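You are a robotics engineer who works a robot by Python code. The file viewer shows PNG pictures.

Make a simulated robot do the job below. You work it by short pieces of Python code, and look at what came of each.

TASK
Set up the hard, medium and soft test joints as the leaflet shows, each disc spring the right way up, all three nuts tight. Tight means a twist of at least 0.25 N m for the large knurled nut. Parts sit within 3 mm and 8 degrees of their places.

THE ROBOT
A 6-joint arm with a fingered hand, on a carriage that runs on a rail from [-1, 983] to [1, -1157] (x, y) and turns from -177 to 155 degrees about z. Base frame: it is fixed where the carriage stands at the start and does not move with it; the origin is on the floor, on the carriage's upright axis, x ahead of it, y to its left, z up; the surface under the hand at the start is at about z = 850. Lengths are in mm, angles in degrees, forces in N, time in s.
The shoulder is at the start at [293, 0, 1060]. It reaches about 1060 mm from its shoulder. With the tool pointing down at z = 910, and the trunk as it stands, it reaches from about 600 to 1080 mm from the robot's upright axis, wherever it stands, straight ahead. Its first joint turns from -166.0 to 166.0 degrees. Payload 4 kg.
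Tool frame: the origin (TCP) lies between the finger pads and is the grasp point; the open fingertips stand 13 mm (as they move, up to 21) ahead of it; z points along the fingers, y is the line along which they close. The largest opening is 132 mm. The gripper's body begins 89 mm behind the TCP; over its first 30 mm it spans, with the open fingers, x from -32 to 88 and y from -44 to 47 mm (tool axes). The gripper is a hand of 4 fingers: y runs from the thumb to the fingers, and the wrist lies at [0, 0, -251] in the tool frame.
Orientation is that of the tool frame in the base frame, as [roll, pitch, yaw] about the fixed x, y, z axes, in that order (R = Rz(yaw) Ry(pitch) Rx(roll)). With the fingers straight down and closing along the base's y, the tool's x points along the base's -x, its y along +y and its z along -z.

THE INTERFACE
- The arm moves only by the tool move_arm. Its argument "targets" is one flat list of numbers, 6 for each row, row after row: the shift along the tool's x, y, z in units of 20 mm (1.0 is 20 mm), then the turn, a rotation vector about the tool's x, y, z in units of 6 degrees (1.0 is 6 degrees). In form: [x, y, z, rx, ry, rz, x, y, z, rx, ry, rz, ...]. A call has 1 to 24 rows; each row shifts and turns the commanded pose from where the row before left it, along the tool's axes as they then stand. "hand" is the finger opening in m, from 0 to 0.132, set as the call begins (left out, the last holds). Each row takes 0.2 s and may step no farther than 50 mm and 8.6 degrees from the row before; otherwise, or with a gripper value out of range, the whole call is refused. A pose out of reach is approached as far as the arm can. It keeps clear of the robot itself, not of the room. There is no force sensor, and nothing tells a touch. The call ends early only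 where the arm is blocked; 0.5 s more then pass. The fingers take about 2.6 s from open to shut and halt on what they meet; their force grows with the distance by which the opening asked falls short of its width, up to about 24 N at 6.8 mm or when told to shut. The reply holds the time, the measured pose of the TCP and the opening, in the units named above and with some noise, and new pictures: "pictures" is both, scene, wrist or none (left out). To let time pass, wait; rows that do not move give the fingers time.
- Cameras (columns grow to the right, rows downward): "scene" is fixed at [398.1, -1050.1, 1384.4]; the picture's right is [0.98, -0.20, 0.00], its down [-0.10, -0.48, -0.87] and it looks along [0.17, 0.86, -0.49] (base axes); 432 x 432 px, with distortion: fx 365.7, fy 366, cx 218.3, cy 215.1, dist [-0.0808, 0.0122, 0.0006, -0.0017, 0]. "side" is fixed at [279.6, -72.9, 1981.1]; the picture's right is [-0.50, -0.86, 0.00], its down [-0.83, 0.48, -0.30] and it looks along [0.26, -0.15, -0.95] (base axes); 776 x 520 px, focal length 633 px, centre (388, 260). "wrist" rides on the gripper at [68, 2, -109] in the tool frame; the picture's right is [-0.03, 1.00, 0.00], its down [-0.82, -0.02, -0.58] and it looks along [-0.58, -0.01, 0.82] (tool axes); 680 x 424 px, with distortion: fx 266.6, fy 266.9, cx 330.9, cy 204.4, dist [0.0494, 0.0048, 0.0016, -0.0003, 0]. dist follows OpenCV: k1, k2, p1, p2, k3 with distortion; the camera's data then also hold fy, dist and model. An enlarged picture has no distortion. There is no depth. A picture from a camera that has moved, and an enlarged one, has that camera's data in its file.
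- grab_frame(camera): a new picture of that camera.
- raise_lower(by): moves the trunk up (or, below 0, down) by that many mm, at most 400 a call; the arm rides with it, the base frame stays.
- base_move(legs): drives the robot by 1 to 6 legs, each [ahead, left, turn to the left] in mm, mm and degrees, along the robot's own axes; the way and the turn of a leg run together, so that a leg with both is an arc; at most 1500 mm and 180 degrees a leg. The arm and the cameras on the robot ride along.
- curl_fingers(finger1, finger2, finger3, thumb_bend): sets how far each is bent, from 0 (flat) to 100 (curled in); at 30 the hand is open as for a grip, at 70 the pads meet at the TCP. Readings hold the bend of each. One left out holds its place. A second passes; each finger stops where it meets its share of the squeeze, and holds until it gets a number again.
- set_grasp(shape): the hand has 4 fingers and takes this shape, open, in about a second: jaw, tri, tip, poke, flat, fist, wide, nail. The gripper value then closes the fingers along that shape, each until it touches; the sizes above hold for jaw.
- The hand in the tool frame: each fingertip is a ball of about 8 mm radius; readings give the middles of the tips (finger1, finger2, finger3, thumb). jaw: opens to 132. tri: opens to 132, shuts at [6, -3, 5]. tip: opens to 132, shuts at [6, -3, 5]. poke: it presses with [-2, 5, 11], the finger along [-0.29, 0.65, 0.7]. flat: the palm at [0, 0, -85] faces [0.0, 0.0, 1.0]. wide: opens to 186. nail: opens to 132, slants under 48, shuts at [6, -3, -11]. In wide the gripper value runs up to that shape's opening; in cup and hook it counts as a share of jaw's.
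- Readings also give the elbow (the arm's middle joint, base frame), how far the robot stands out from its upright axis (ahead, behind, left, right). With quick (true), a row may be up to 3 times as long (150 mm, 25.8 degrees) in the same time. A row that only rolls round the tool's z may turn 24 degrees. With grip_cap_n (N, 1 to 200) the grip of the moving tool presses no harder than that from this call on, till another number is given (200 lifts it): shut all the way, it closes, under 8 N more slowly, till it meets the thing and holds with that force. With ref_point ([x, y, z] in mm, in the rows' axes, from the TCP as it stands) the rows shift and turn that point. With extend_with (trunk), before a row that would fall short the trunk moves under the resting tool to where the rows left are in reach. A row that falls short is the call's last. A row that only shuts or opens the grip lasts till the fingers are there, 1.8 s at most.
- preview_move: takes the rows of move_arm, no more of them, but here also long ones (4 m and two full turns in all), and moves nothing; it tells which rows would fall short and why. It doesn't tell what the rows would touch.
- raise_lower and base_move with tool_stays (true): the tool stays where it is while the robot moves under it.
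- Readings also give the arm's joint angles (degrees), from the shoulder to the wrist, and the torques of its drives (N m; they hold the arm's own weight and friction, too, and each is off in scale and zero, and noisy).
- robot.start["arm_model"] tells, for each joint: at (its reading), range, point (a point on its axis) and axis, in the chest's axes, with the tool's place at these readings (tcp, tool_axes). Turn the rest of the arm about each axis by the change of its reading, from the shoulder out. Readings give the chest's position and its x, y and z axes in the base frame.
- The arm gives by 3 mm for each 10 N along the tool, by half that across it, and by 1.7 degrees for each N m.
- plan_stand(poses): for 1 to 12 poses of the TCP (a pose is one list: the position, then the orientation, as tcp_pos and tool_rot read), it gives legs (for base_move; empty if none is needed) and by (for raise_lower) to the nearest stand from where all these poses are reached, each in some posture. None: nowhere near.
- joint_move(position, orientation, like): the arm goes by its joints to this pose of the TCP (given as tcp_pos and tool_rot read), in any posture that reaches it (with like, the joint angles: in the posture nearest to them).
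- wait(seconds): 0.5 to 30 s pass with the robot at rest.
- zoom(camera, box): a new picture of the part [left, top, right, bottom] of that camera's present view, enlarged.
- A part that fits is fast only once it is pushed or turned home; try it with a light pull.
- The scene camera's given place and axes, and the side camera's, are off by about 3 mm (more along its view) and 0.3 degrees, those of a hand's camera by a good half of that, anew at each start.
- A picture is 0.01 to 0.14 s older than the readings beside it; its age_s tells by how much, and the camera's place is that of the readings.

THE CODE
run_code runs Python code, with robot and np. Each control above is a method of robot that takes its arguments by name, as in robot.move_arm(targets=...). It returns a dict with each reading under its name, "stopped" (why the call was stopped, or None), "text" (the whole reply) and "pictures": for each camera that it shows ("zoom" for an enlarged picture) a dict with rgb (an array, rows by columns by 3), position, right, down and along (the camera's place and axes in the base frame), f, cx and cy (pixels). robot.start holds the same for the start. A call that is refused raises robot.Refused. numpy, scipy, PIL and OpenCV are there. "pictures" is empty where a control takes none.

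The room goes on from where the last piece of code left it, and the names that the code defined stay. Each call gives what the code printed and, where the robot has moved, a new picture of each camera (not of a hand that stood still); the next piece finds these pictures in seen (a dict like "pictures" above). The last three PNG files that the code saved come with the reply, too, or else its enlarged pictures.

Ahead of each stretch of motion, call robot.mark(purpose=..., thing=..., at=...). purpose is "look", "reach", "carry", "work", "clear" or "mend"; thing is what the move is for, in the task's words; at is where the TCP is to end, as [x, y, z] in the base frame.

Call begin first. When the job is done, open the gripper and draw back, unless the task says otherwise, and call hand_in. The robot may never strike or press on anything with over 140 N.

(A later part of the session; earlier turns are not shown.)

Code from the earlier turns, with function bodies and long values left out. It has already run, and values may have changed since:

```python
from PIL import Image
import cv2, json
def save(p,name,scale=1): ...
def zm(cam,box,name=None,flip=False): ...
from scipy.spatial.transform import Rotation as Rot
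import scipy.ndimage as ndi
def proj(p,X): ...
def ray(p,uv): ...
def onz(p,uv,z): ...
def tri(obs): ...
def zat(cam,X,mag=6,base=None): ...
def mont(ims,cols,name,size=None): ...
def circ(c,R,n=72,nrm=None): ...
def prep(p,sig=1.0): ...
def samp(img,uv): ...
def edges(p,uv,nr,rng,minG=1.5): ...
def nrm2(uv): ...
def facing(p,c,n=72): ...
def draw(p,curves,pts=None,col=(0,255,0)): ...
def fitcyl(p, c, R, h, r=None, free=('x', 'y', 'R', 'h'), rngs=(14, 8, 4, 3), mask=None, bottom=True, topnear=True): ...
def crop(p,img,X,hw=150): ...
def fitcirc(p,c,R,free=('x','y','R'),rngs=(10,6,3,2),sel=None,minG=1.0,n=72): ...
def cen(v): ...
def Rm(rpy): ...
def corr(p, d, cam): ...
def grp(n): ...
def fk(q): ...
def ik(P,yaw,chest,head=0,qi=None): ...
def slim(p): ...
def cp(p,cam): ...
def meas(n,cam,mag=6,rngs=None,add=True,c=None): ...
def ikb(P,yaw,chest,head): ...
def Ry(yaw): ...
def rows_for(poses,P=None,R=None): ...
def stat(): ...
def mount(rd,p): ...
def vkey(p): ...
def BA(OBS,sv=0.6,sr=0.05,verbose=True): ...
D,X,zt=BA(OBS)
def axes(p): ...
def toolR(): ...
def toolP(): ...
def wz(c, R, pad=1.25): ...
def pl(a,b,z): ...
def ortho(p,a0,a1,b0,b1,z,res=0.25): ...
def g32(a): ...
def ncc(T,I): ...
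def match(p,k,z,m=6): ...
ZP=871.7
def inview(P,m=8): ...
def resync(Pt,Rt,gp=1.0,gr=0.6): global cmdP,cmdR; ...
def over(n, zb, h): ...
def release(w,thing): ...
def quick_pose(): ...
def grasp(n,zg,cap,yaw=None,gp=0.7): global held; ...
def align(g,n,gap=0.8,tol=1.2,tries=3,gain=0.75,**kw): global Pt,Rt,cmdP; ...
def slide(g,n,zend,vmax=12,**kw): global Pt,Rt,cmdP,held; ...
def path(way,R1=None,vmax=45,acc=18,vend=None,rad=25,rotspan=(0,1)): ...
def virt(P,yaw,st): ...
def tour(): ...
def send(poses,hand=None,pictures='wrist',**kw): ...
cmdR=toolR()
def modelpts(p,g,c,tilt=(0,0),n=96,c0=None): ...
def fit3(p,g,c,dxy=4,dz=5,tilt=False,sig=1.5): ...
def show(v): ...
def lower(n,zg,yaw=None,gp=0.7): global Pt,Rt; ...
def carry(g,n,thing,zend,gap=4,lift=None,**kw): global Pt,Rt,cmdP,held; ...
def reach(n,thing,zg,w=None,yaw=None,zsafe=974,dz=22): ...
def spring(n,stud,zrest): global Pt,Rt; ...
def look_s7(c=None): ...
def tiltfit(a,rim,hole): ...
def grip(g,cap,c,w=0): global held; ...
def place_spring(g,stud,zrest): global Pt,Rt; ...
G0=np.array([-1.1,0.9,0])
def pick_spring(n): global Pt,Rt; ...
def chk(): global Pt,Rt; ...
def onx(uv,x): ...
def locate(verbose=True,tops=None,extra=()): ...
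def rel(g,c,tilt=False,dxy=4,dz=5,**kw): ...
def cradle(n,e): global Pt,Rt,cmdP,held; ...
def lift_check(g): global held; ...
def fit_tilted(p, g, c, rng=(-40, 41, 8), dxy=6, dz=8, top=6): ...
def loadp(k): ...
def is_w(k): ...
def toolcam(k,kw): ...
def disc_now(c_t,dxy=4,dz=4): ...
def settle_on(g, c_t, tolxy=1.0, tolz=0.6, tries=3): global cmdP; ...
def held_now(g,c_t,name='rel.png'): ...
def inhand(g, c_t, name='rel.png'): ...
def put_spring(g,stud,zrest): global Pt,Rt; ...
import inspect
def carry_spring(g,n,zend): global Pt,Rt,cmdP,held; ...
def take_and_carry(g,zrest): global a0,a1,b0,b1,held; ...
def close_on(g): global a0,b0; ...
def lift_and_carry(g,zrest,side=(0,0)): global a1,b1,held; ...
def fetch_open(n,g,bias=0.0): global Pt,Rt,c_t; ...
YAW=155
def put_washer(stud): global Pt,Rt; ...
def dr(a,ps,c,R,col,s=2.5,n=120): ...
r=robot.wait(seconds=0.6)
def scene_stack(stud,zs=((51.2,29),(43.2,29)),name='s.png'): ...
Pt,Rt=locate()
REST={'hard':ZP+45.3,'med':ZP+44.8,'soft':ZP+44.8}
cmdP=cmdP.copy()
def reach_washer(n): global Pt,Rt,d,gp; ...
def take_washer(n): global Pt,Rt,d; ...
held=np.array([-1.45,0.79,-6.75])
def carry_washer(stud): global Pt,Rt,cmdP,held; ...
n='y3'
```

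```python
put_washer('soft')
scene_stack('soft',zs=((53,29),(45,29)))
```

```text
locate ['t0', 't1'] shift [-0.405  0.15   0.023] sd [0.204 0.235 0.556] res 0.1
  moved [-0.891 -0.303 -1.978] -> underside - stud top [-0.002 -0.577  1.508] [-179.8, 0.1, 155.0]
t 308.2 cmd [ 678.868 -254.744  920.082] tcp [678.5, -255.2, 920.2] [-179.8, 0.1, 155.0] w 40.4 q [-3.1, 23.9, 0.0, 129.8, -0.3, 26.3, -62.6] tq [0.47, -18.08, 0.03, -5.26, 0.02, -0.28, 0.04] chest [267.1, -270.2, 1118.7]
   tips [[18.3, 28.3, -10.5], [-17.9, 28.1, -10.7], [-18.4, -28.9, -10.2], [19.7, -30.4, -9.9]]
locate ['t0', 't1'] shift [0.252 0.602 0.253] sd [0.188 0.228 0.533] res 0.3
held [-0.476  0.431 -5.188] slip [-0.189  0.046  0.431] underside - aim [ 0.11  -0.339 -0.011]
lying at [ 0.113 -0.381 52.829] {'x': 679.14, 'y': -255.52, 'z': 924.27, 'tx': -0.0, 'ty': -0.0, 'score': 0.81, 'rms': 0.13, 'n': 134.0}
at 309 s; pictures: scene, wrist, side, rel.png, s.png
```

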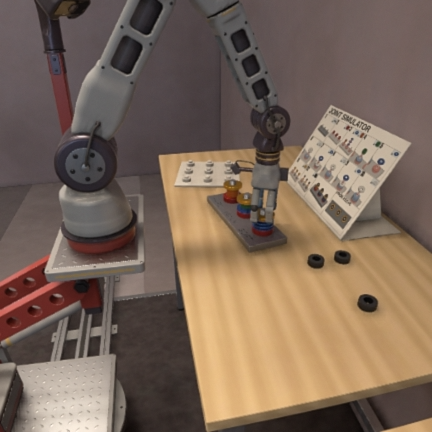

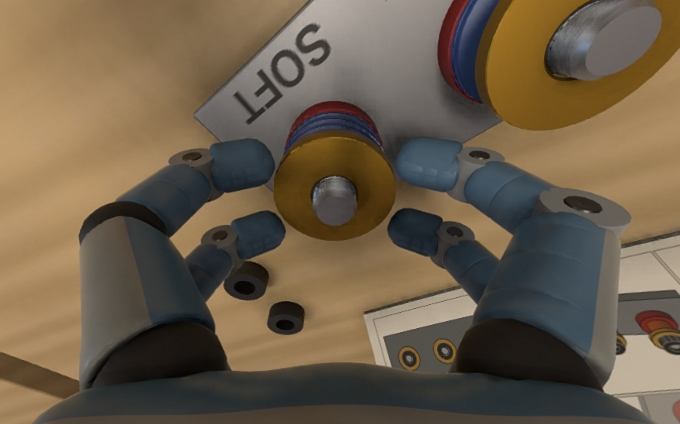

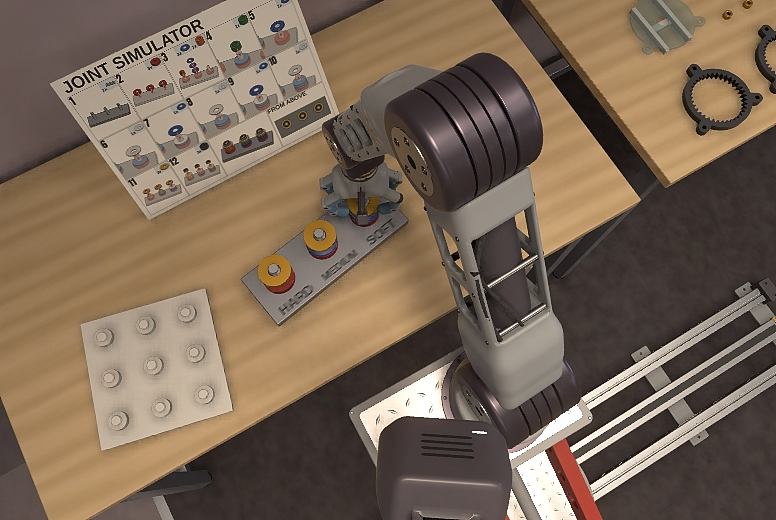

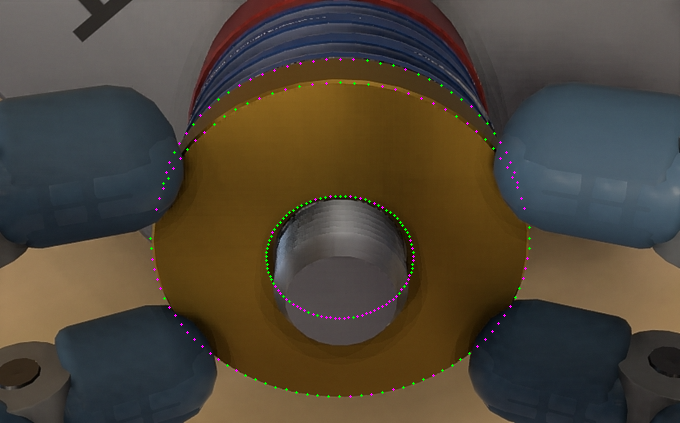

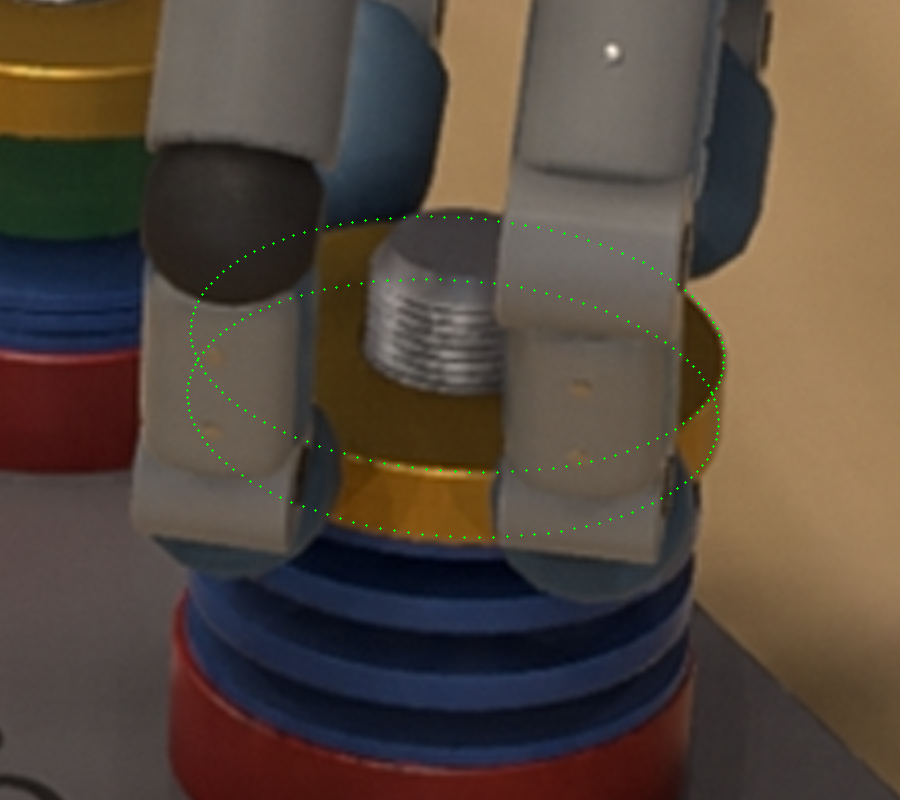

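```python
robot.mark(purpose='clear',thing='yellow washer',at=[cmdP[0],cmdP[1],966])
send(path([np.r_[cmdP[:2],966]],cmdR,acc=14),pictures='none')
n='n1'; g='n'; ZN=X[n][2]+2.5; yawp=215
gp=np.r_[X[n][:2],ZN]-Ry(yawp)@G0
robot.mark(purpose='reach',thing='knurled nut',at=list(gp))
r=robot.set_grasp(shape='jaw')
send(path([np.r_[gp[:2],960],gp+[0,0,20]],Ry(yawp),vmax=30,rad=[55],rotspan=(0.05,0.85)),hand=36); stat()
d,v=rel(g,X[n],dxy=4,dz=3); Pt=X[n]-d; Rt=toolR(); print('part in tool',Rt.T@d,'tcp-aim',Pt-gp,'readings',quick_pose()[0]-gp,show(v)); Image.fromarray(cv2.resize(v['img'],None,fx=1.5,fy=1.5)).save('rel.png')
```

```text
t 314.8 cmd [ 771.642 -396.281  888.081] tcp [771.5, -396.4, 886.6] [-180.0, -0.3, -145.0] w 35.2 q [13.0, 36.6, 0.0, 111.3, -0.6, 32.3, -138.4] tq [0.53, -24.3, -0.16, -4.95, -0.06, -0.26, -0.01] chest [267.2, -270.2, 1118.7]
   tips [[18.3, 24.9, 5.3], [-17.7, 24.9, 5.1], [-17.8, -25.0, 4.7], [18.8, -25.7, 4.6]]
part in tool [-1.374  1.323 21.898] tcp-aim [ 0.153 -0.401 19.409] readings [-0.092 -0.535 19.201] {'x': 771.83, 'y': -395.46, 'z': 866.05, 'tx': 0.0, 'ty': -0.0, 'score': 0.79, 'rms': 0.18, 'n': 115.0}
at 315 s; pictures: scene, wrist, side, rel.png
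```

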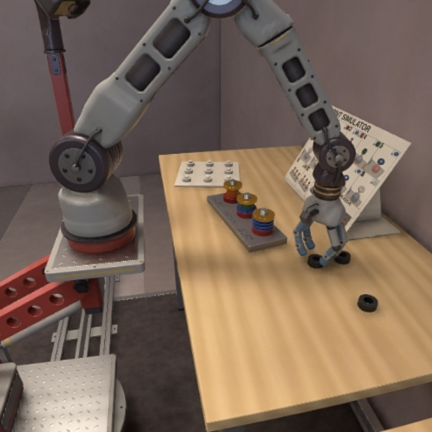

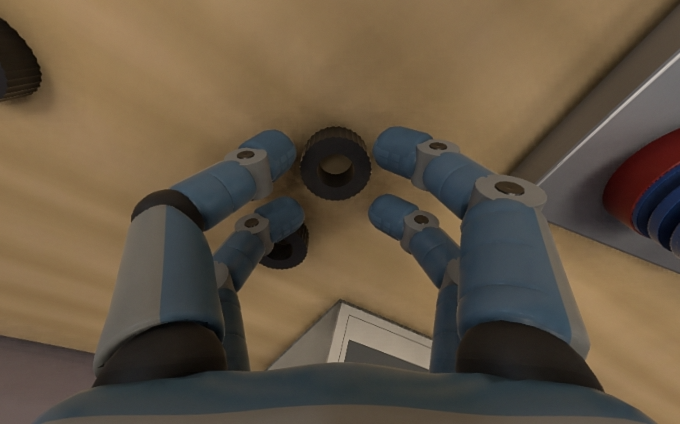

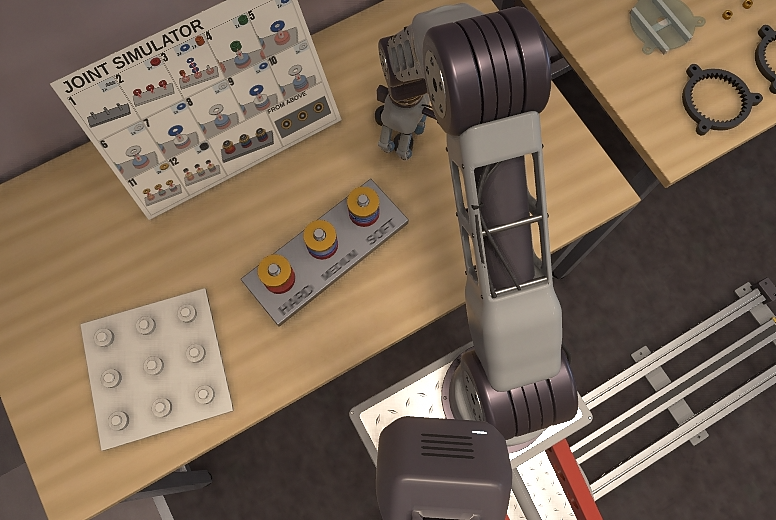

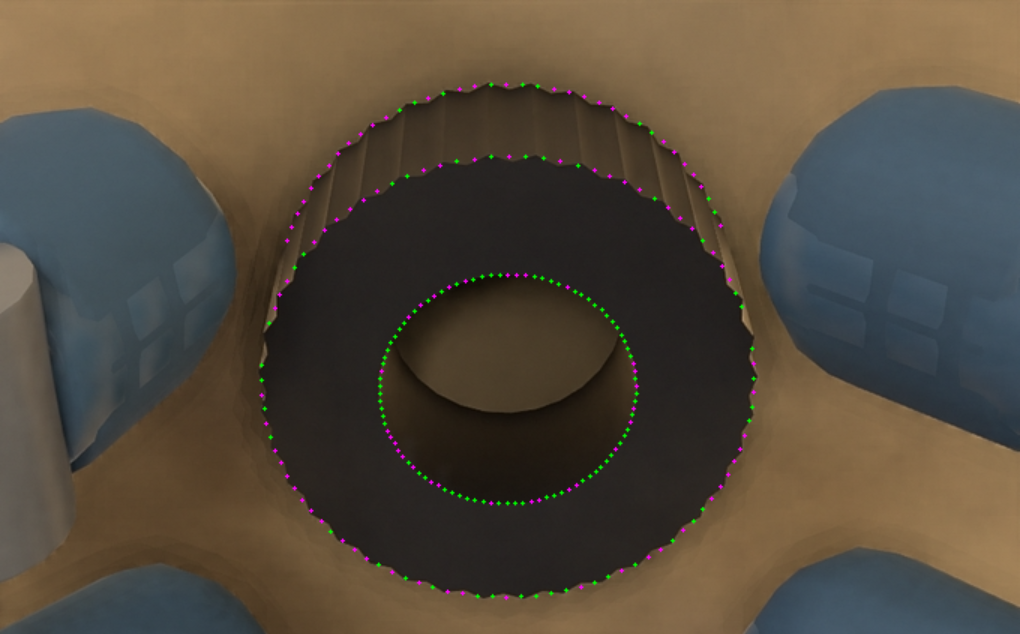

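```python
def take_nut(n):
    global Pt,Rt,d
    g='n'; e=Pt-gp; c=np.r_[-0.7*e[:2],0] if np.linalg.norm(e[:2])>0.8 else np.zeros(3)
    send([(cmdP+c+[0,0,-e[2]*f],cmdR) for f in (0.25,0.6,0.86,0.96,1.0)])
    d,v=rel(g,X[n],dxy=3,dz=3); Pt=X[n]-d; Rt=toolR(); print('part in tool',Rt.T@d,'tcp-aim',Pt-gp,show(v),r['joint torques'])
    assert np.linalg.norm((Pt-gp)[:2])<2.6 and abs(Pt[2]-gp[2])<1.8,'place'
    v=grip(g,15,d,w=0); return v
v=take_nut(n)
```

```text
part in tool [-0.448  0.817  2.918] tcp-aim [0.504 0.455 0.422] {'x': 771.21, 'y': -394.89, 'z': 865.35, 'tx': 0.0, 'ty': -0.0, 'score': 0.76, 'rms': 0.19, 'n': 124.0} [0.33, -24.13, -0.33, -5.03, -0.06, -0.29, 0.08]
t 317.5 cmd [ 771.642 -396.281  868.672] tcp [771.1, -395.3, 868.6] [-180.0, -0.3, -145.0] w 17.3 q [12.9, 38.7, 0.0, 111.3, -0.6, 30.2, -138.3] tq [0.66, -24.71, -0.42, -5.56, -0.01, -0.18, 0.02] chest [267.2, -270.2, 1118.7]
   tips [[18.1, 16.7, 5.5], [-17.7, 16.1, 4.9], [-18.0, -15.8, 5.0], [18.6, -15.3, 5.0]]
held [-0.495  1.236  1.689] {'x': 770.87, 'y': -394.49, 'z': 866.16, 'tx': 0.0, 'ty': -0.0, 'score': 0.55, 'rms': 0.13, 'n': 119.0, 'tilt': 0.82}
at 318 s; pictures: scene, wrist, side, rel.png
```

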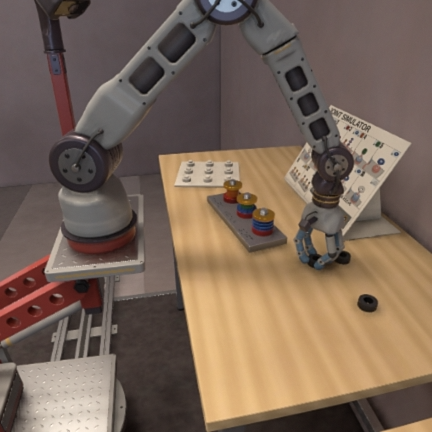

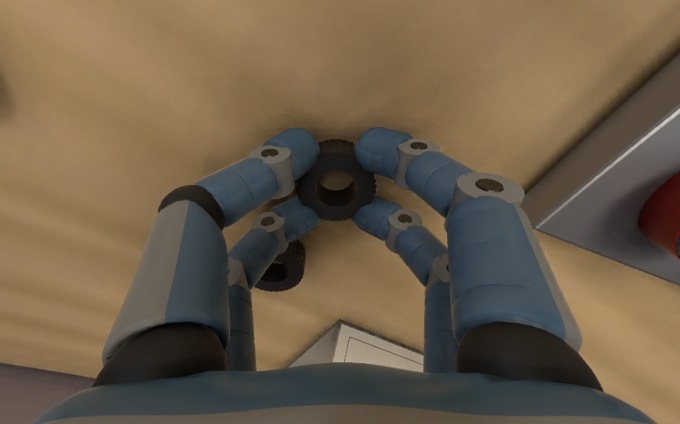

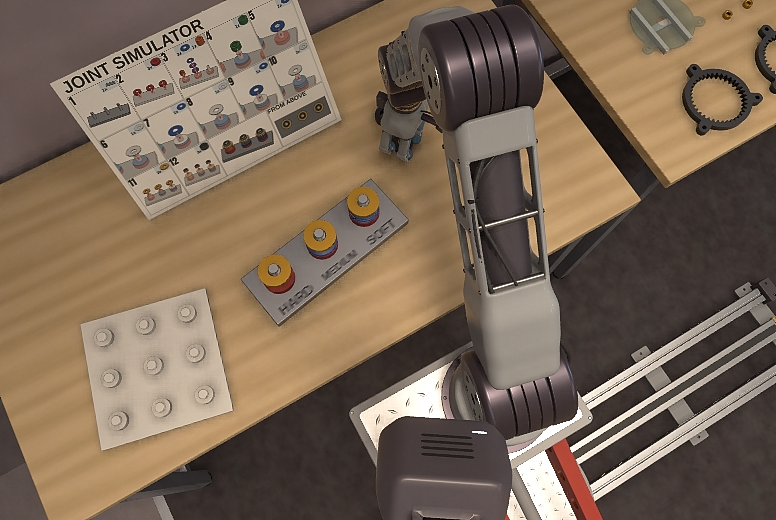

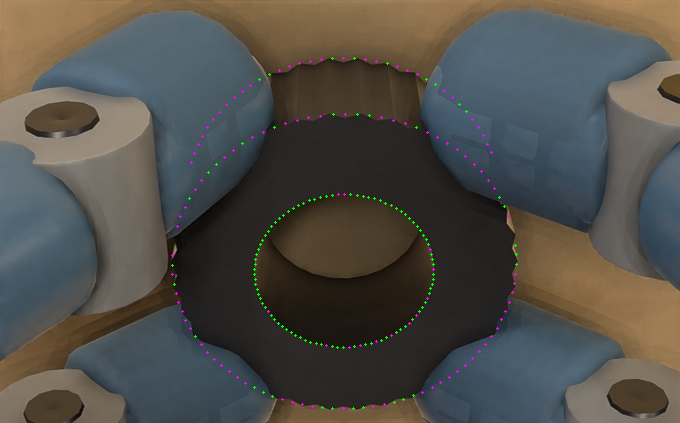

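```python
src=inspect.getsource(locate).replace("or (toolR().T@(c-toolP()))[1]<0: continue","or ((toolR().T@(c-toolP()))[1]<0 and (toolR().T@(c-toolP()))[0]<60): continue")
exec(src)
held=np.array([-1.05,1.2,2.6])
WT=ZP+53.2   # washer tops
def carry_nut(stud,yaw):
    global held,Pt,Rt,cmdP,YAW
    YAW=yaw; g='n'; h=16; robot.mark(purpose='carry',thing='knurled nut',at=list(over(stud,X[stud][2]-4,h)))
    resync(quick_pose()[0]+[0,0,0.4],toolR(),0.7,0.3)
    hov=over(stud,X[stud][2]+4,h); zs=976
    keep=cmdP.copy(); ps=[(keep+[0,0,4],cmdR),(keep+[0,0,13],cmdR)]; cmdP=ps[-1][0]
    L=np.linalg.norm((hov-cmdP)[:2])
    ps+=path([np.r_[cmdP[:2],zs],np.r_[hov[:2],zs],hov],Ry(YAW),vmax=42,acc=26,rad=[min(70,0.4*L),17],rotspan=(0.15,0.9)); cmdP=keep
    send(ps); stat()
    a,b,s_,t=inhand(g,held); assert s_>0.4 and t<4 and np.linalg.norm(a-held)<2,'lost'
    held=0.85*a+0.15*b
    Pt,Rt=locate(); err=Pt+Rt@(held+[0,0,h])-X[stud]; print('off cmd',Pt-cmdP,'underside - stud top',err)
    return err
err=carry_nut('hard',282)
```

```text
t 321.4 cmd [644.842 -58.562 959.57 ] tcp [644.3, -59.4, 958.6] [-179.9, 0.1, -78.0] w 17.5 q [-30.2, 20.9, 0.0, 125.3, 0.2, 33.6, -162.9] tq [0.49, -19.16, -0.19, -5.91, 0.02, -0.22, -0.03] chest [267.2, -270.2, 1118.7]
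   tips [[17.6, 15.5, 3.9], [-18.1, 15.5, 3.8], [-18.4, -15.6, 4.1], [18.6, -15.3, 5.0]]
  in hand: at fixed depth [-1.564  1.001  2.6  ] free [-0.661  0.971  1.283] tilt 0.4 -0.1 score 0.46 w 17.5
locate ['t4'] shift [ 1.856  0.073 -0.662] sd [0.356 0.274 0.719] res 0.1
off cmd [ 2.461 -0.476  0.034] underside - stud top [2.577 0.009 4.236]
at 321 s; pictures: scene, wrist, side, rel.png
```

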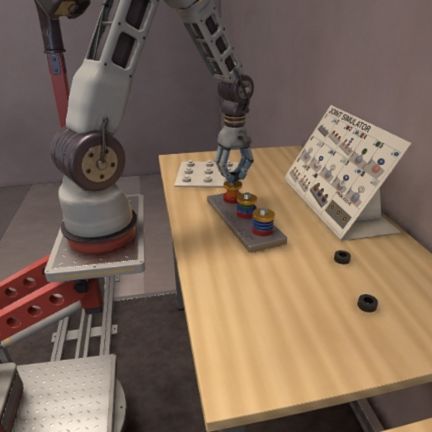

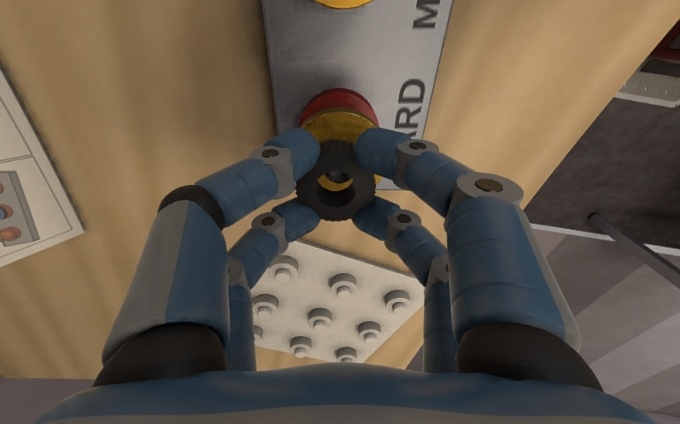

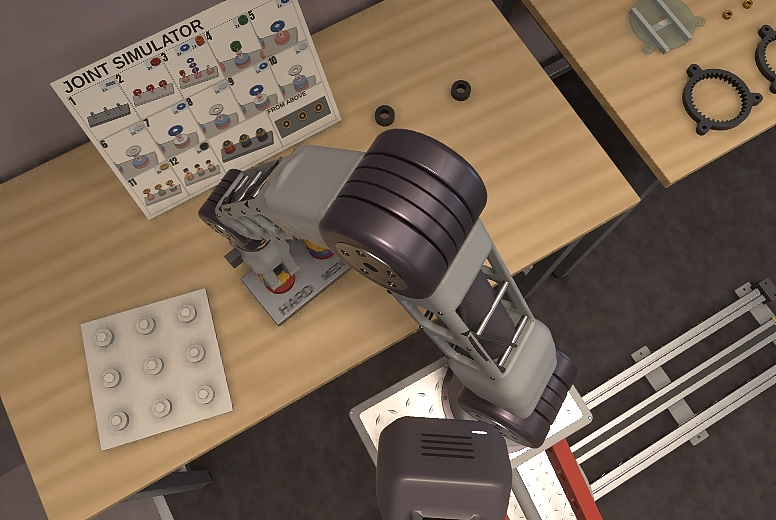

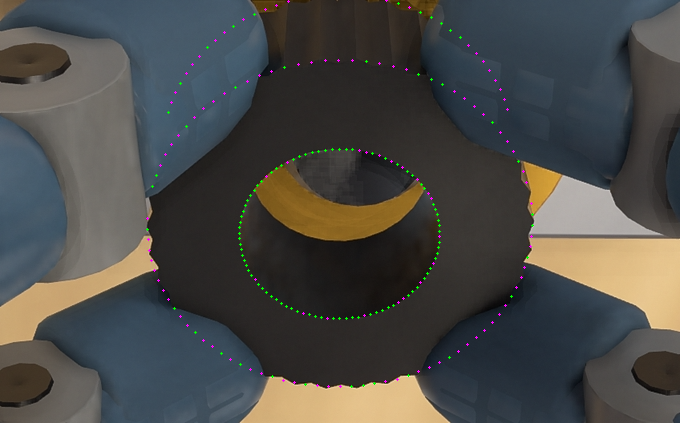

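```python
def scene_nut(stud,zb,name='s.png',dxy=(0,0),draw=True):
    ps=cp(zat('scene',X[stud]-[0,0,5],6),'scene')
    a=cv2.resize(np.asarray(ps['rgb']),None,fx=5,fy=5,interpolation=cv2.INTER_CUBIC).copy()
    a=np.clip(255*(a/255.)**0.7,0,255).astype(np.uint8)
    if draw:
      for z in (zb,zb+16): dr(a,ps,np.r_[X[stud][:2]+dxy,z],19.65,(0,255,0),s=5,n=60)
      dr(a,ps,np.r_[X[stud][:2],WT],29,(0,255,255),s=5,n=60)
    u=(proj(ps,X[stud]-[0,0,5])[0]*5).astype(int); b=a[max(0,u[1]-330):u[1]+330,max(0,u[0]-420):u[0]+420]; Image.fromarray(b).save(name); return b
scene_nut('hard',937+4.2)
p=wz(np.r_[X['hard'][:2],912]+toolP()-Pt,32,1.2); a=np.asarray(p['rgb']).copy(); sh=toolP()-Pt
dr(a,p,np.r_[X['hard'][:2],WT]+sh,29,(0,255,0),s=1); dr(a,p,np.r_[X['hard'][:2],WT-8]+sh,29,(0,255,0),s=1); dr(a,p,np.r_[X['hard'][:2],ZP+15]+sh,29,(0,255,255),s=1); dr(a,p,np.r_[X['hard'][:2],ZP]+sh,29,(0,255,255),s=1); dr(a,p,X['hard']+sh,7.92,(255,0,255),s=1,n=40)
Image.fromarray(cv2.resize(a,None,fx=1.8,fy=1.8,interpolation=cv2.INTER_CUBIC)).save('z.png')
```

```text
at 321 s; pictures: s.png, z.png
```

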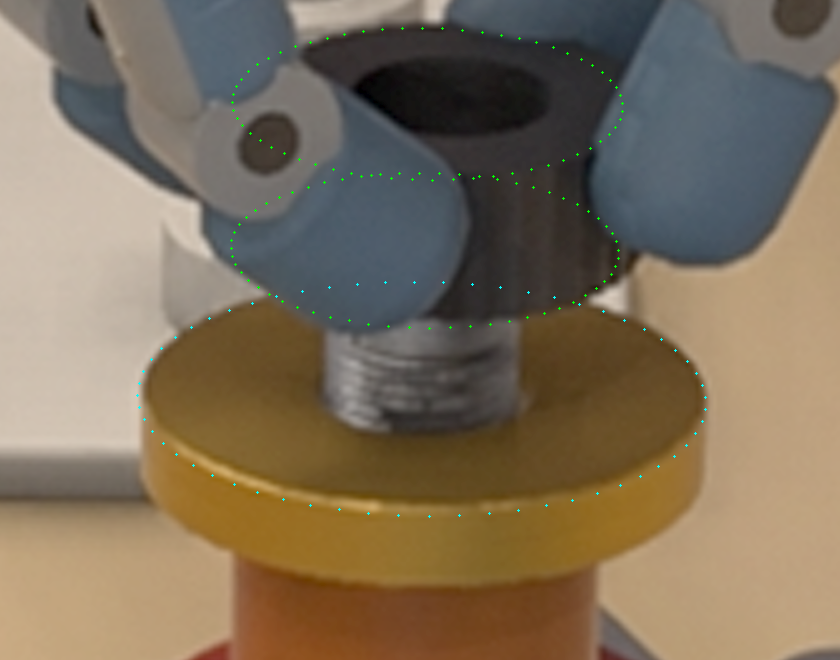

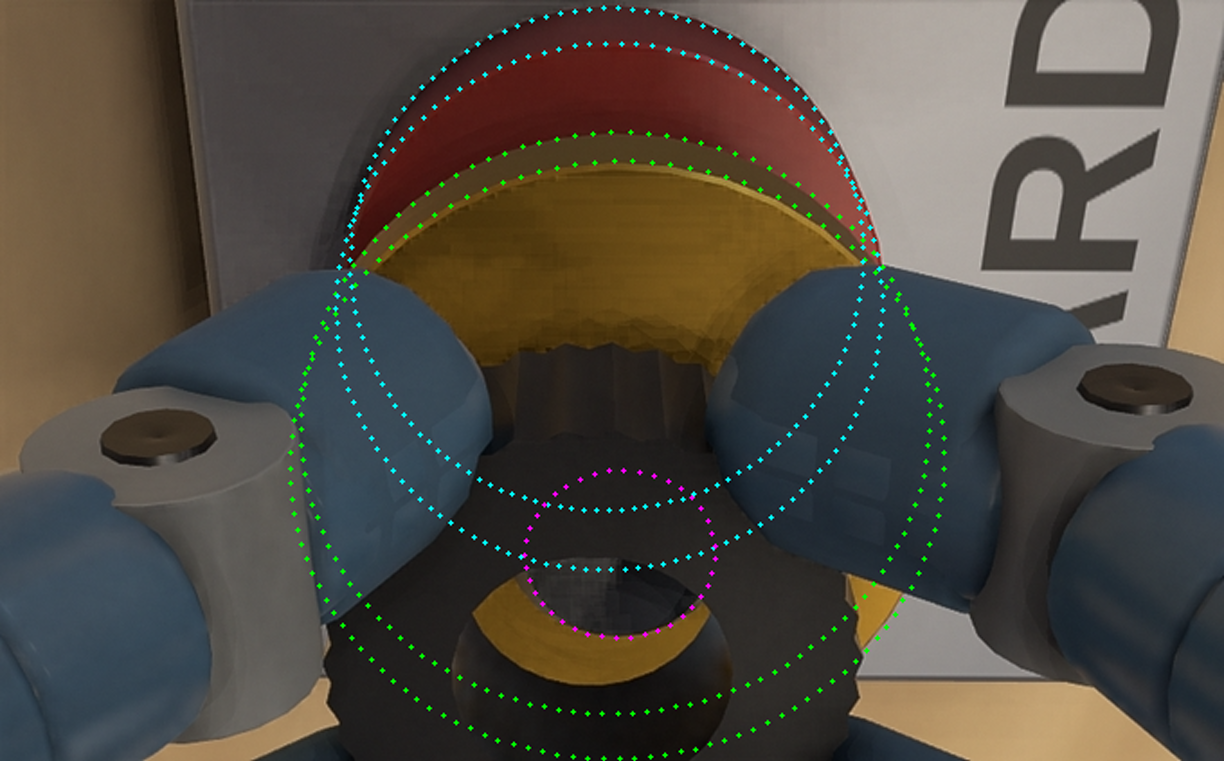

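```python
err=align('n','hard',gap=0.8,tol=0.9,gain=0.8,tries=2)
b=scene_nut('hard',937+err[2])
```

```text
locate ['t4'] shift [ 1.269 -0.517 -0.047] sd [0.355 0.272 0.74 ] res 0.1
  moved [-2.062 -0.007 -2.109] -> underside - stud top [0.989 0.266 1.801] [-179.9, 0.1, -78.0]
locate ['t4'] shift [ 1.463 -0.397 -0.191] sd [0.37  0.3   0.819] res 0.1
  moved [-0.792 -0.213 -0.801] -> underside - stud top [-0.174 -0.408  0.691] [-179.9, 0.2, -78.0]
at 323 s; pictures: scene, wrist, side, s.png
```

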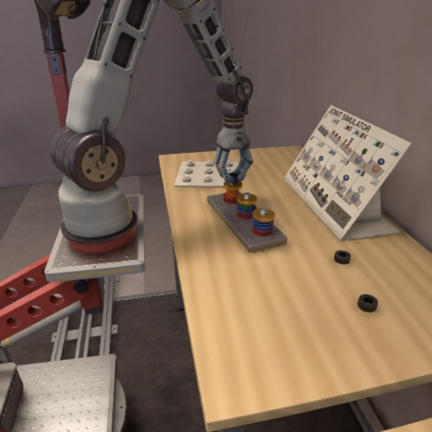

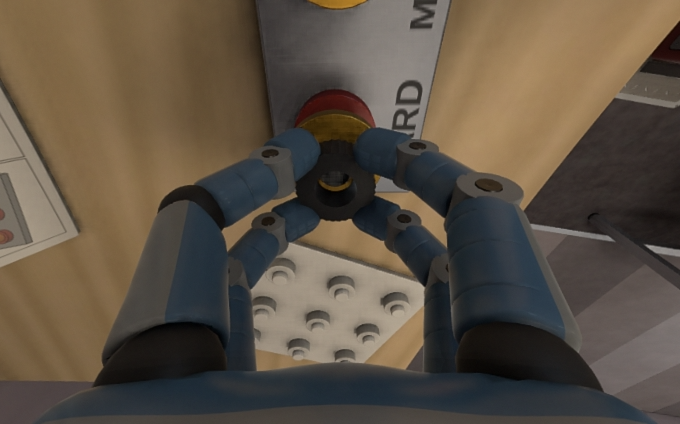

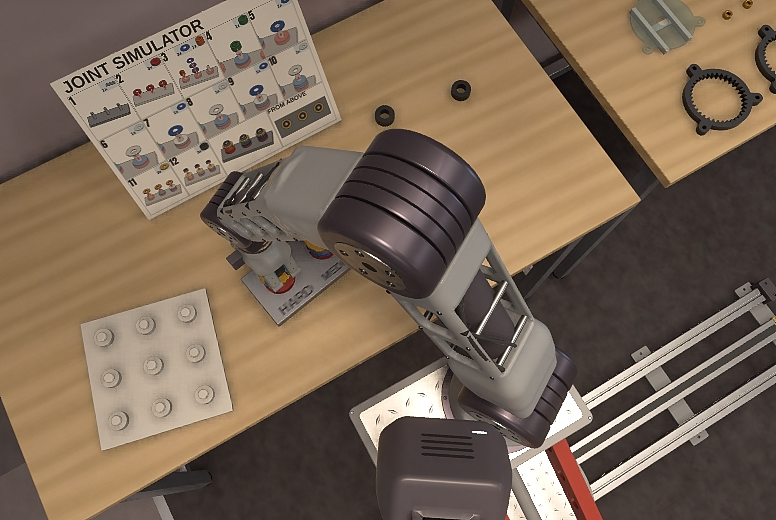

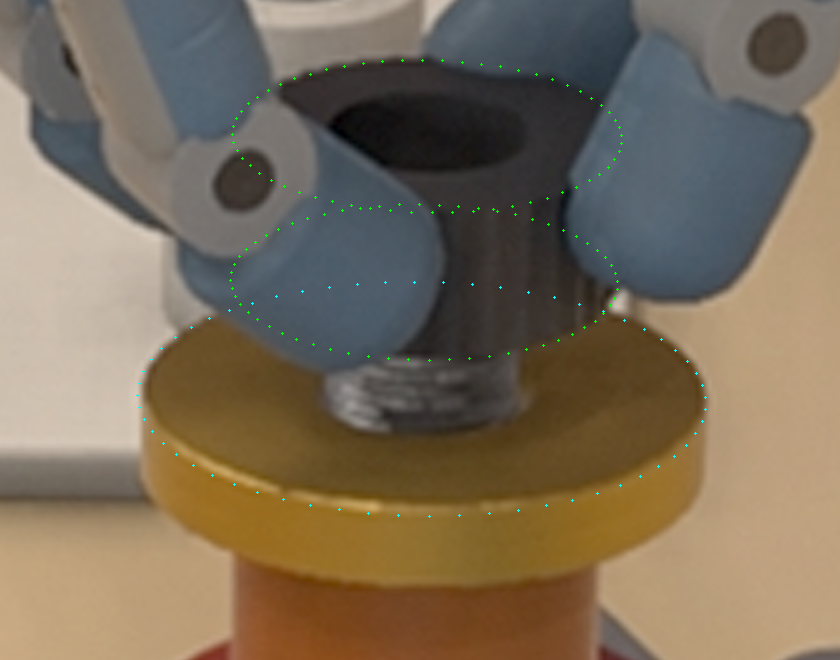

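```python
def nut_z(stud,z0,rng=7):
    # underside height of a nut on the stud's axis, from the scene camera
    ps=cp(zat('scene',X[stud]-[0,0,2],6),'scene')
    img=np.log(cv2.GaussianBlur(np.asarray(ps['rgb']).astype(np.float32),(0,0),0.9)+8).mean(2)
    zs=np.arange(z0-rng,z0+rng,0.1); out=[]
    for z in zs:
        c=np.r_[X[stud][:2],z]; fa=facing(ps,c,120); U=proj(ps,circ(c,19.5,120)); N=nrm2(U); m=fa>0.35
        f=lambda Q:ndi.map_coordinates(img,[Q[:,1],Q[:,0]],order=1)
        e=(f(U+N*1.2)-f(U-N*1.2))[m]; out.append(np.clip(e,0,0.5).mean())
    out=np.array(out); return zs[out.argmax()],out.max()
print(nut_z('hard',937.7))
stat(); z_before=cmdP[2]
send([(cmdP+[0,0,-z],cmdR) for z in (1.5,3.5,5.3,6.5)]); stat()
zb,sc=nut_z('hard',933); print(zb,sc); b=scene_nut('hard',zb)
a,b_,s_,t=inhand('n',held)
```

```text
(np.float64(934.900000000001), np.float32(0.09910024))
t 322.8 cmd [644.722 -58.975 956.172] tcp [641.0, -58.5, 955.9] [-179.9, 0.2, -78.0] w 17.5 q [-30.3, 21.0, 0.0, 125.9, 0.2, 32.9, -162.8] tq [0.43, -18.91, -0.53, -6.12, -0.01, -0.12, 0.03] chest [267.2, -270.2, 1118.7]
   tips [[17.6, 15.5, 3.9], [-18.1, 15.5, 3.8], [-18.4, -15.6, 4.1], [18.6, -15.3, 5.0]]
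t 324.1 cmd [644.722 -58.975 949.672] tcp [643.4, -58.3, 949.7] [-179.9, 0.2, -78.0] w 17.9 q [-30.2, 21.8, 0.0, 125.9, 0.3, 32.2, -162.9] tq [0.91, -18.31, -0.19, -5.96, -0.41, -0.5, 0.05] chest [267.2, -270.1, 1118.6]
   tips [[17.6, 15.5, 3.9], [-18.1, 15.5, 3.8], [-18.4, -15.6, 4.1], [18.6, -15.3, 5.0]]
929.8000000000009 0.07912281
  in hand: at fixed depth [-1.737  1.384  2.402] free [-0.957  1.308  1.228] tilt 0.8 0.2 score 0.45 w 17.9
at 324 s; pictures: scene, wrist, side, s.png, rel.png
```

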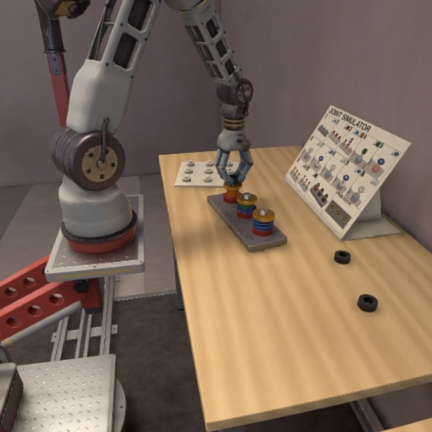

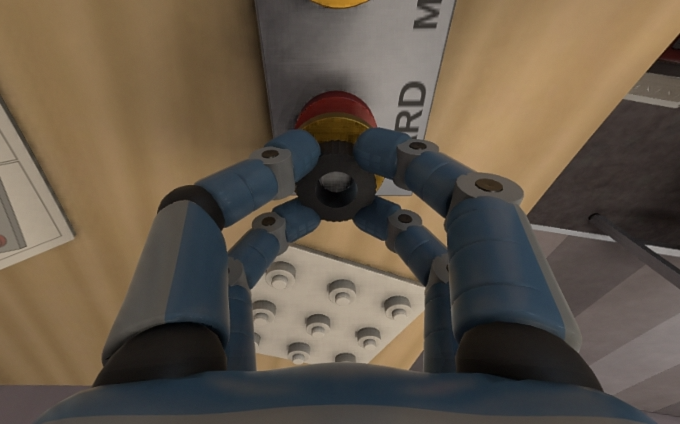

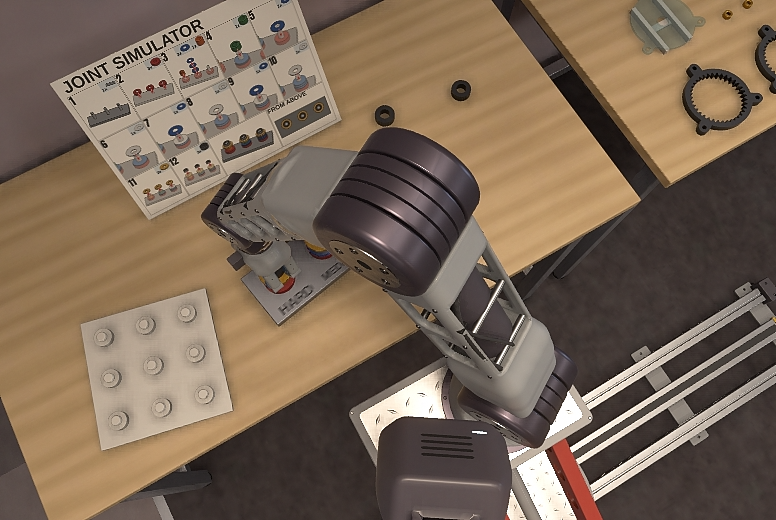

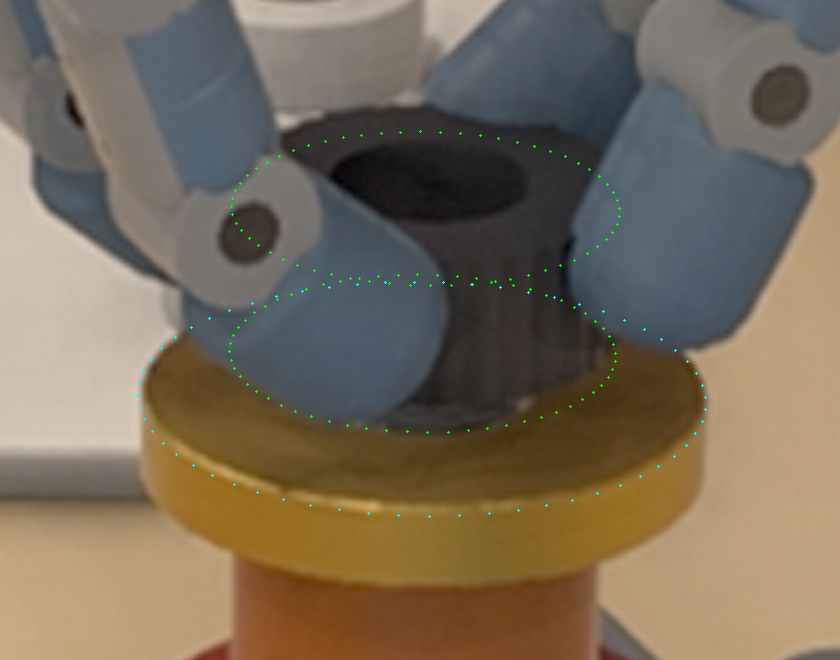

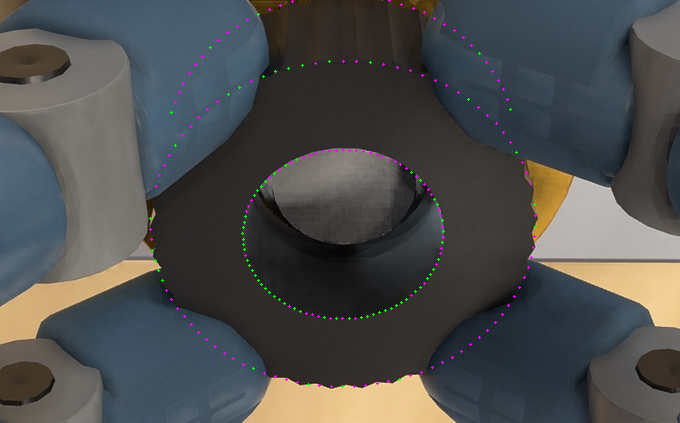

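```python
def nut_depth(c_t=None,name='rel.png'):
    # nut top over the stud top, seen through the nut's hole by the hand camera
    c_t=held if c_t is None else c_t
    c=toolP()+toolR()@c_t; p=wz(c,19.65,1.15); v=fit3(p,'n',c,3,0)
    c1=onz(p,proj(p,cen(v))[0],c[2]); v1=fitcirc(p,c1,10.25,free=('x','y'),rngs=(4,3,2),minG=0.1); c1=cen(v1)
    img=np.log(cv2.GaussianBlur(np.asarray(p['rgb']).astype(np.float32),(0,0),1.2)+8).mean(2); f=lambda Q:ndi.map_coordinates(img,[Q[:,1],Q[:,0]],order=1)
    hole=proj(p,circ(c1,9.8,72)).astype(np.float32); ds=np.arange(1,15,0.1); sc=[]
    for dz in ds:
        cc=c1-[0,0,dz]; U=proj(p,circ(cc,7.92,90)); N=nrm2(U); m=(facing(p,cc,90)<-0.1)&np.array([cv2.pointPolygonTest(hole,(float(u[0]),float(u[1])),False)>0 for u in U])
        e=(f(U-N*1.5)-f(U+N*1.5))[m]; sc.append(np.clip(e,-0.3,0.3).sum()/max(len(e),25))
    dz=ds[int(np.argmax(sc))]; a=np.asarray(p['rgb']).copy(); a=np.clip(255*(a/255.)**0.6,0,255).astype(np.uint8)
    dr(a,p,c1,10.25,(0,255,0),s=1,n=48); dr(a,p,c1-[0,0,dz],7.92,(255,0,255),s=1,n=48); Image.fromarray(a).save(name)
    ct=toolR().T@(c1-toolP())
    print('  nut top over stud top %.2f (score %.2f) -> gap to washer %.2f'%(dz,max(sc),937+dz-16-WT),'nut in tool',ct)
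    return dz,ct
dz,ct=nut_depth()
rows=[0,0,0,0,0,2]+[0,0,0,0,0,3.95]*12+[0,0,0,0,0,3]+[0,0,0,0,0,2]
print(sum(rows)*6); print(robot.preview_move(targets=rows)['text'])
print(r['text'])
```

```text
nut top over stud top 7.90 (score 0.13) -> gap to washer 4.00 nut in tool [-1.893  1.357  2.405]
326.40000000000003
every row is in reach
fingertips at the last pose, as now bent (base frame): [[644.0, -83.0, 946.0], [618.0, -58.0, 946.0], [640.0, -35.0, 946.0], [666.0, -61.0, 945.0]]
time: 324.1
tcp_pos: [643.4, -58.3, 949.7]
tool_rot: [-179.9, 0.2, -78.0]
gripper_width: 17.9
shape: jaw
bend: [66.0, 66.0, 66.0, 65.0]
fingertips: [[17.6, 15.5, 3.9], [-18.1, 15.5, 3.8], [-18.4, -15.6, 4.1], [18.6, -15.3, 5.0]]
joint angles: [-30.2, 21.8, 0.0, 125.9, 0.3, 32.2, -162.9]
joint torques: [0.91, -18.31, -0.19, -5.96, -0.41, -0.5, 0.05]
elbow: [439.5, -173.1, 1498.0]
joints allow a turn about the tool's z of: [330.0, -10.0]
trunk travel left (down, up): [-435.0, 193.0]
robot x, y, heading: [-1.6, -265.1, -0.9]
stands out: [702.0, 300.0, 1481.0, 1123.0]
chest position: [267.2, -270.1, 1118.6]
chest axes: [[0.9999, -0.0162, 0.0], [0.0162, 0.9999, 0.0], [0.0, 0.0, 1.0]]
at 324 s; pictures: scene, wrist, side, rel.png
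```

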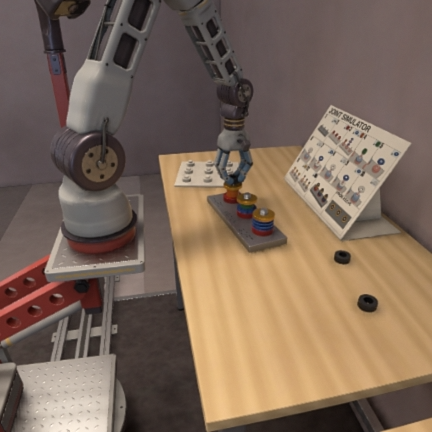

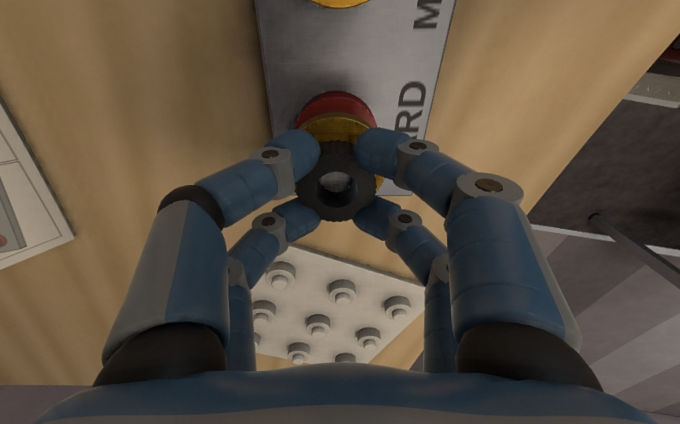

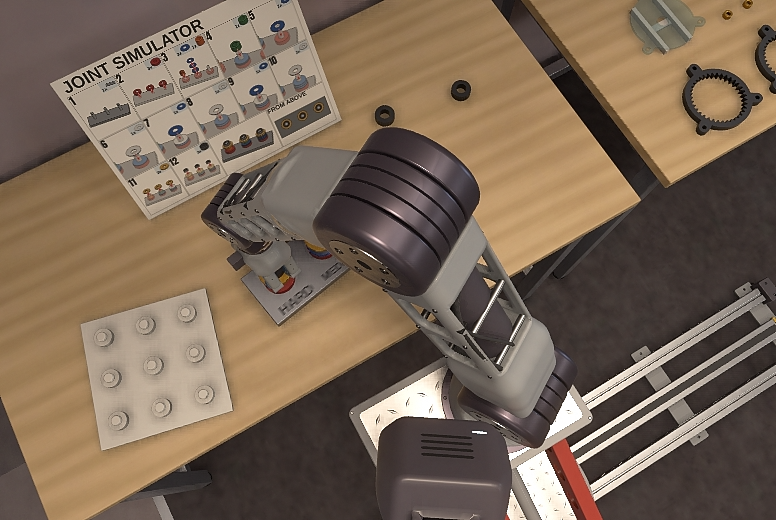

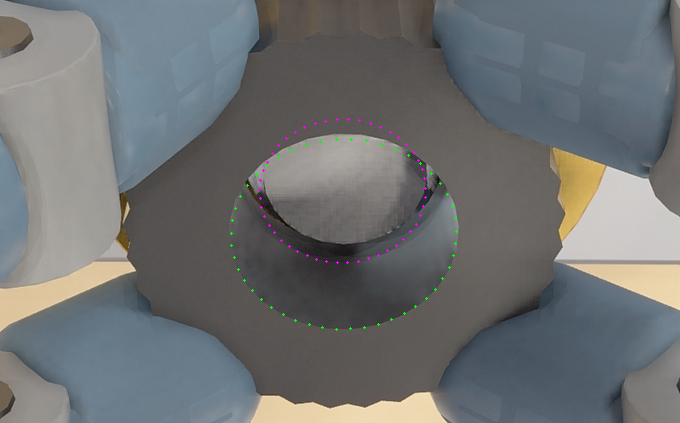

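```python
def ring_edge(img,p,c,R,sel,k=1.5,n=90):
    U=proj(p,circ(c,R,n)); N=nrm2(U); N*=np.sign(((U-U.mean(0))*N).sum(1))[:,None]
    f=lambda Q:ndi.map_coordinates(img,[Q[:,1],Q[:,0]],order=1)
    return U,(f(U-N*k)-f(U+N*k))
def nut_depth(c_t=None,name='rel.png',verbose=True):
    c_t=held if c_t is None else c_t
    c=toolP()+toolR()@c_t; p=wz(c,19.65,1.15); v=fit3(p,'n',c,3,0)
    c1=onz(p,proj(p,cen(v))[0],c[2])
    img=np.log(cv2.GaussianBlur(np.asarray(p['rgb']).astype(np.float32),(0,0),1.2)+8).mean(2)
    hole=proj(p,circ(c1,9.9,72)).astype(np.float32); ds=np.arange(1,15,0.1); sc=[]
    for dz in ds:
        cc=c1-[0,0,dz]; U,e=ring_edge(img,p,cc,7.92,None); m=(facing(p,cc,90)<-0.3)&np.array([cv2.pointPolygonTest(hole,(float(u[0]),float(u[1])),False)>0 for u in U])
        sc.append(np.clip(e[m],-0.4,0.4).sum()/max(m.sum(),22))
    dz=ds[int(np.argmax(sc))]; a=np.asarray(p['rgb']).copy(); a=np.clip(255*(a/255.)**0.6,0,255).astype(np.uint8)
    dr(a,p,c1,10.25,(0,255,0),s=1,n=48); dr(a,p,c1-[0,0,dz],7.92,(255,0,255),s=1,n=48); Image.fromarray(a).save(name)
    ct=toolR().T@(c1-toolP())
    if verbose: print('  nut top over stud top %.2f (score %.2f) -> gap to washer %.2f'%(dz,max(sc),937+dz-16-WT),'nut in tool',ct)
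    return dz,ct
dz,ct=nut_depth()
```

```text
nut top over stud top 11.00 (score 0.29) -> gap to washer 7.10 nut in tool [-1.639  1.362  2.404]
at 324 s; pictures: rel.png
```

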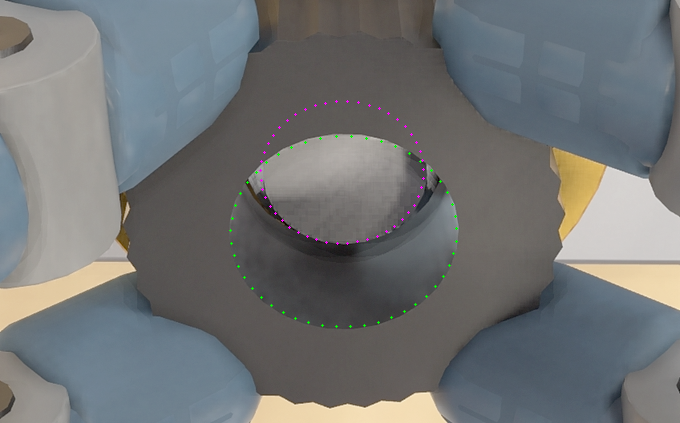

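```python
def Rz_(a): return Rot.from_rotvec([0,0,np.radians(a)]).as_matrix()
def roll_steps(total,first=8,last=(14,7),mx=23.8):
    s=np.sign(total); T=abs(total); ends=([first] if first else [])+list(last)
    if T<=sum(ends)+8:
        k=int(np.ceil(T/12)); return [s*T/k]*k
    k=int(np.ceil((T-sum(ends))/mx)); return [s*a for a in ([first] if first else [])+[(T-sum(ends))/k]*k+list(last)]
def roll(total,shift=(0,0,0),pre=0,**kw):
    st=roll_steps(total); P=cmdP+np.array(shift,float); ps=[(cmdP.copy(),cmdR.copy())]*pre; a=0
    for s in st: a+=s; ps.append((P.copy(),cmdR@Rz_(a)))
    send(ps,**kw)
    print('t',r['time'],'tcp',r['tcp_pos'],r['tool_rot'],'cmd z %.1f yaw %.1f'%(cmdP[2],np.degrees(np.arctan2(cmdR[1,0],cmdR[0,0]))),'w',r['gripper_width'],'q7',r['joint angles'][6],'tq',r['joint torques'])
robot.mark(purpose='work',thing='knurled nut',at=list(over('hard',WT,16)))
roll(326,shift=(0,0,-1.3))
dz,ct=nut_depth(); b=scene_nut('hard',937+dz-16)
```

```text
t 327.8 tcp [641.8, -59.0, 947.6] [179.9, 0.3, -44.2] cmd z 948.4 yaw -44.0 w 17.6 q7 163.1 tq [0.57, -18.9, -0.37, -6.04, -0.11, -0.13, 0.13]
  nut top over stud top 9.20 (score 0.40) -> gap to washer 5.30 nut in tool [-1.402  1.07   2.402]
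at 328 s; pictures: scene, wrist, side, rel.png, s.png
```

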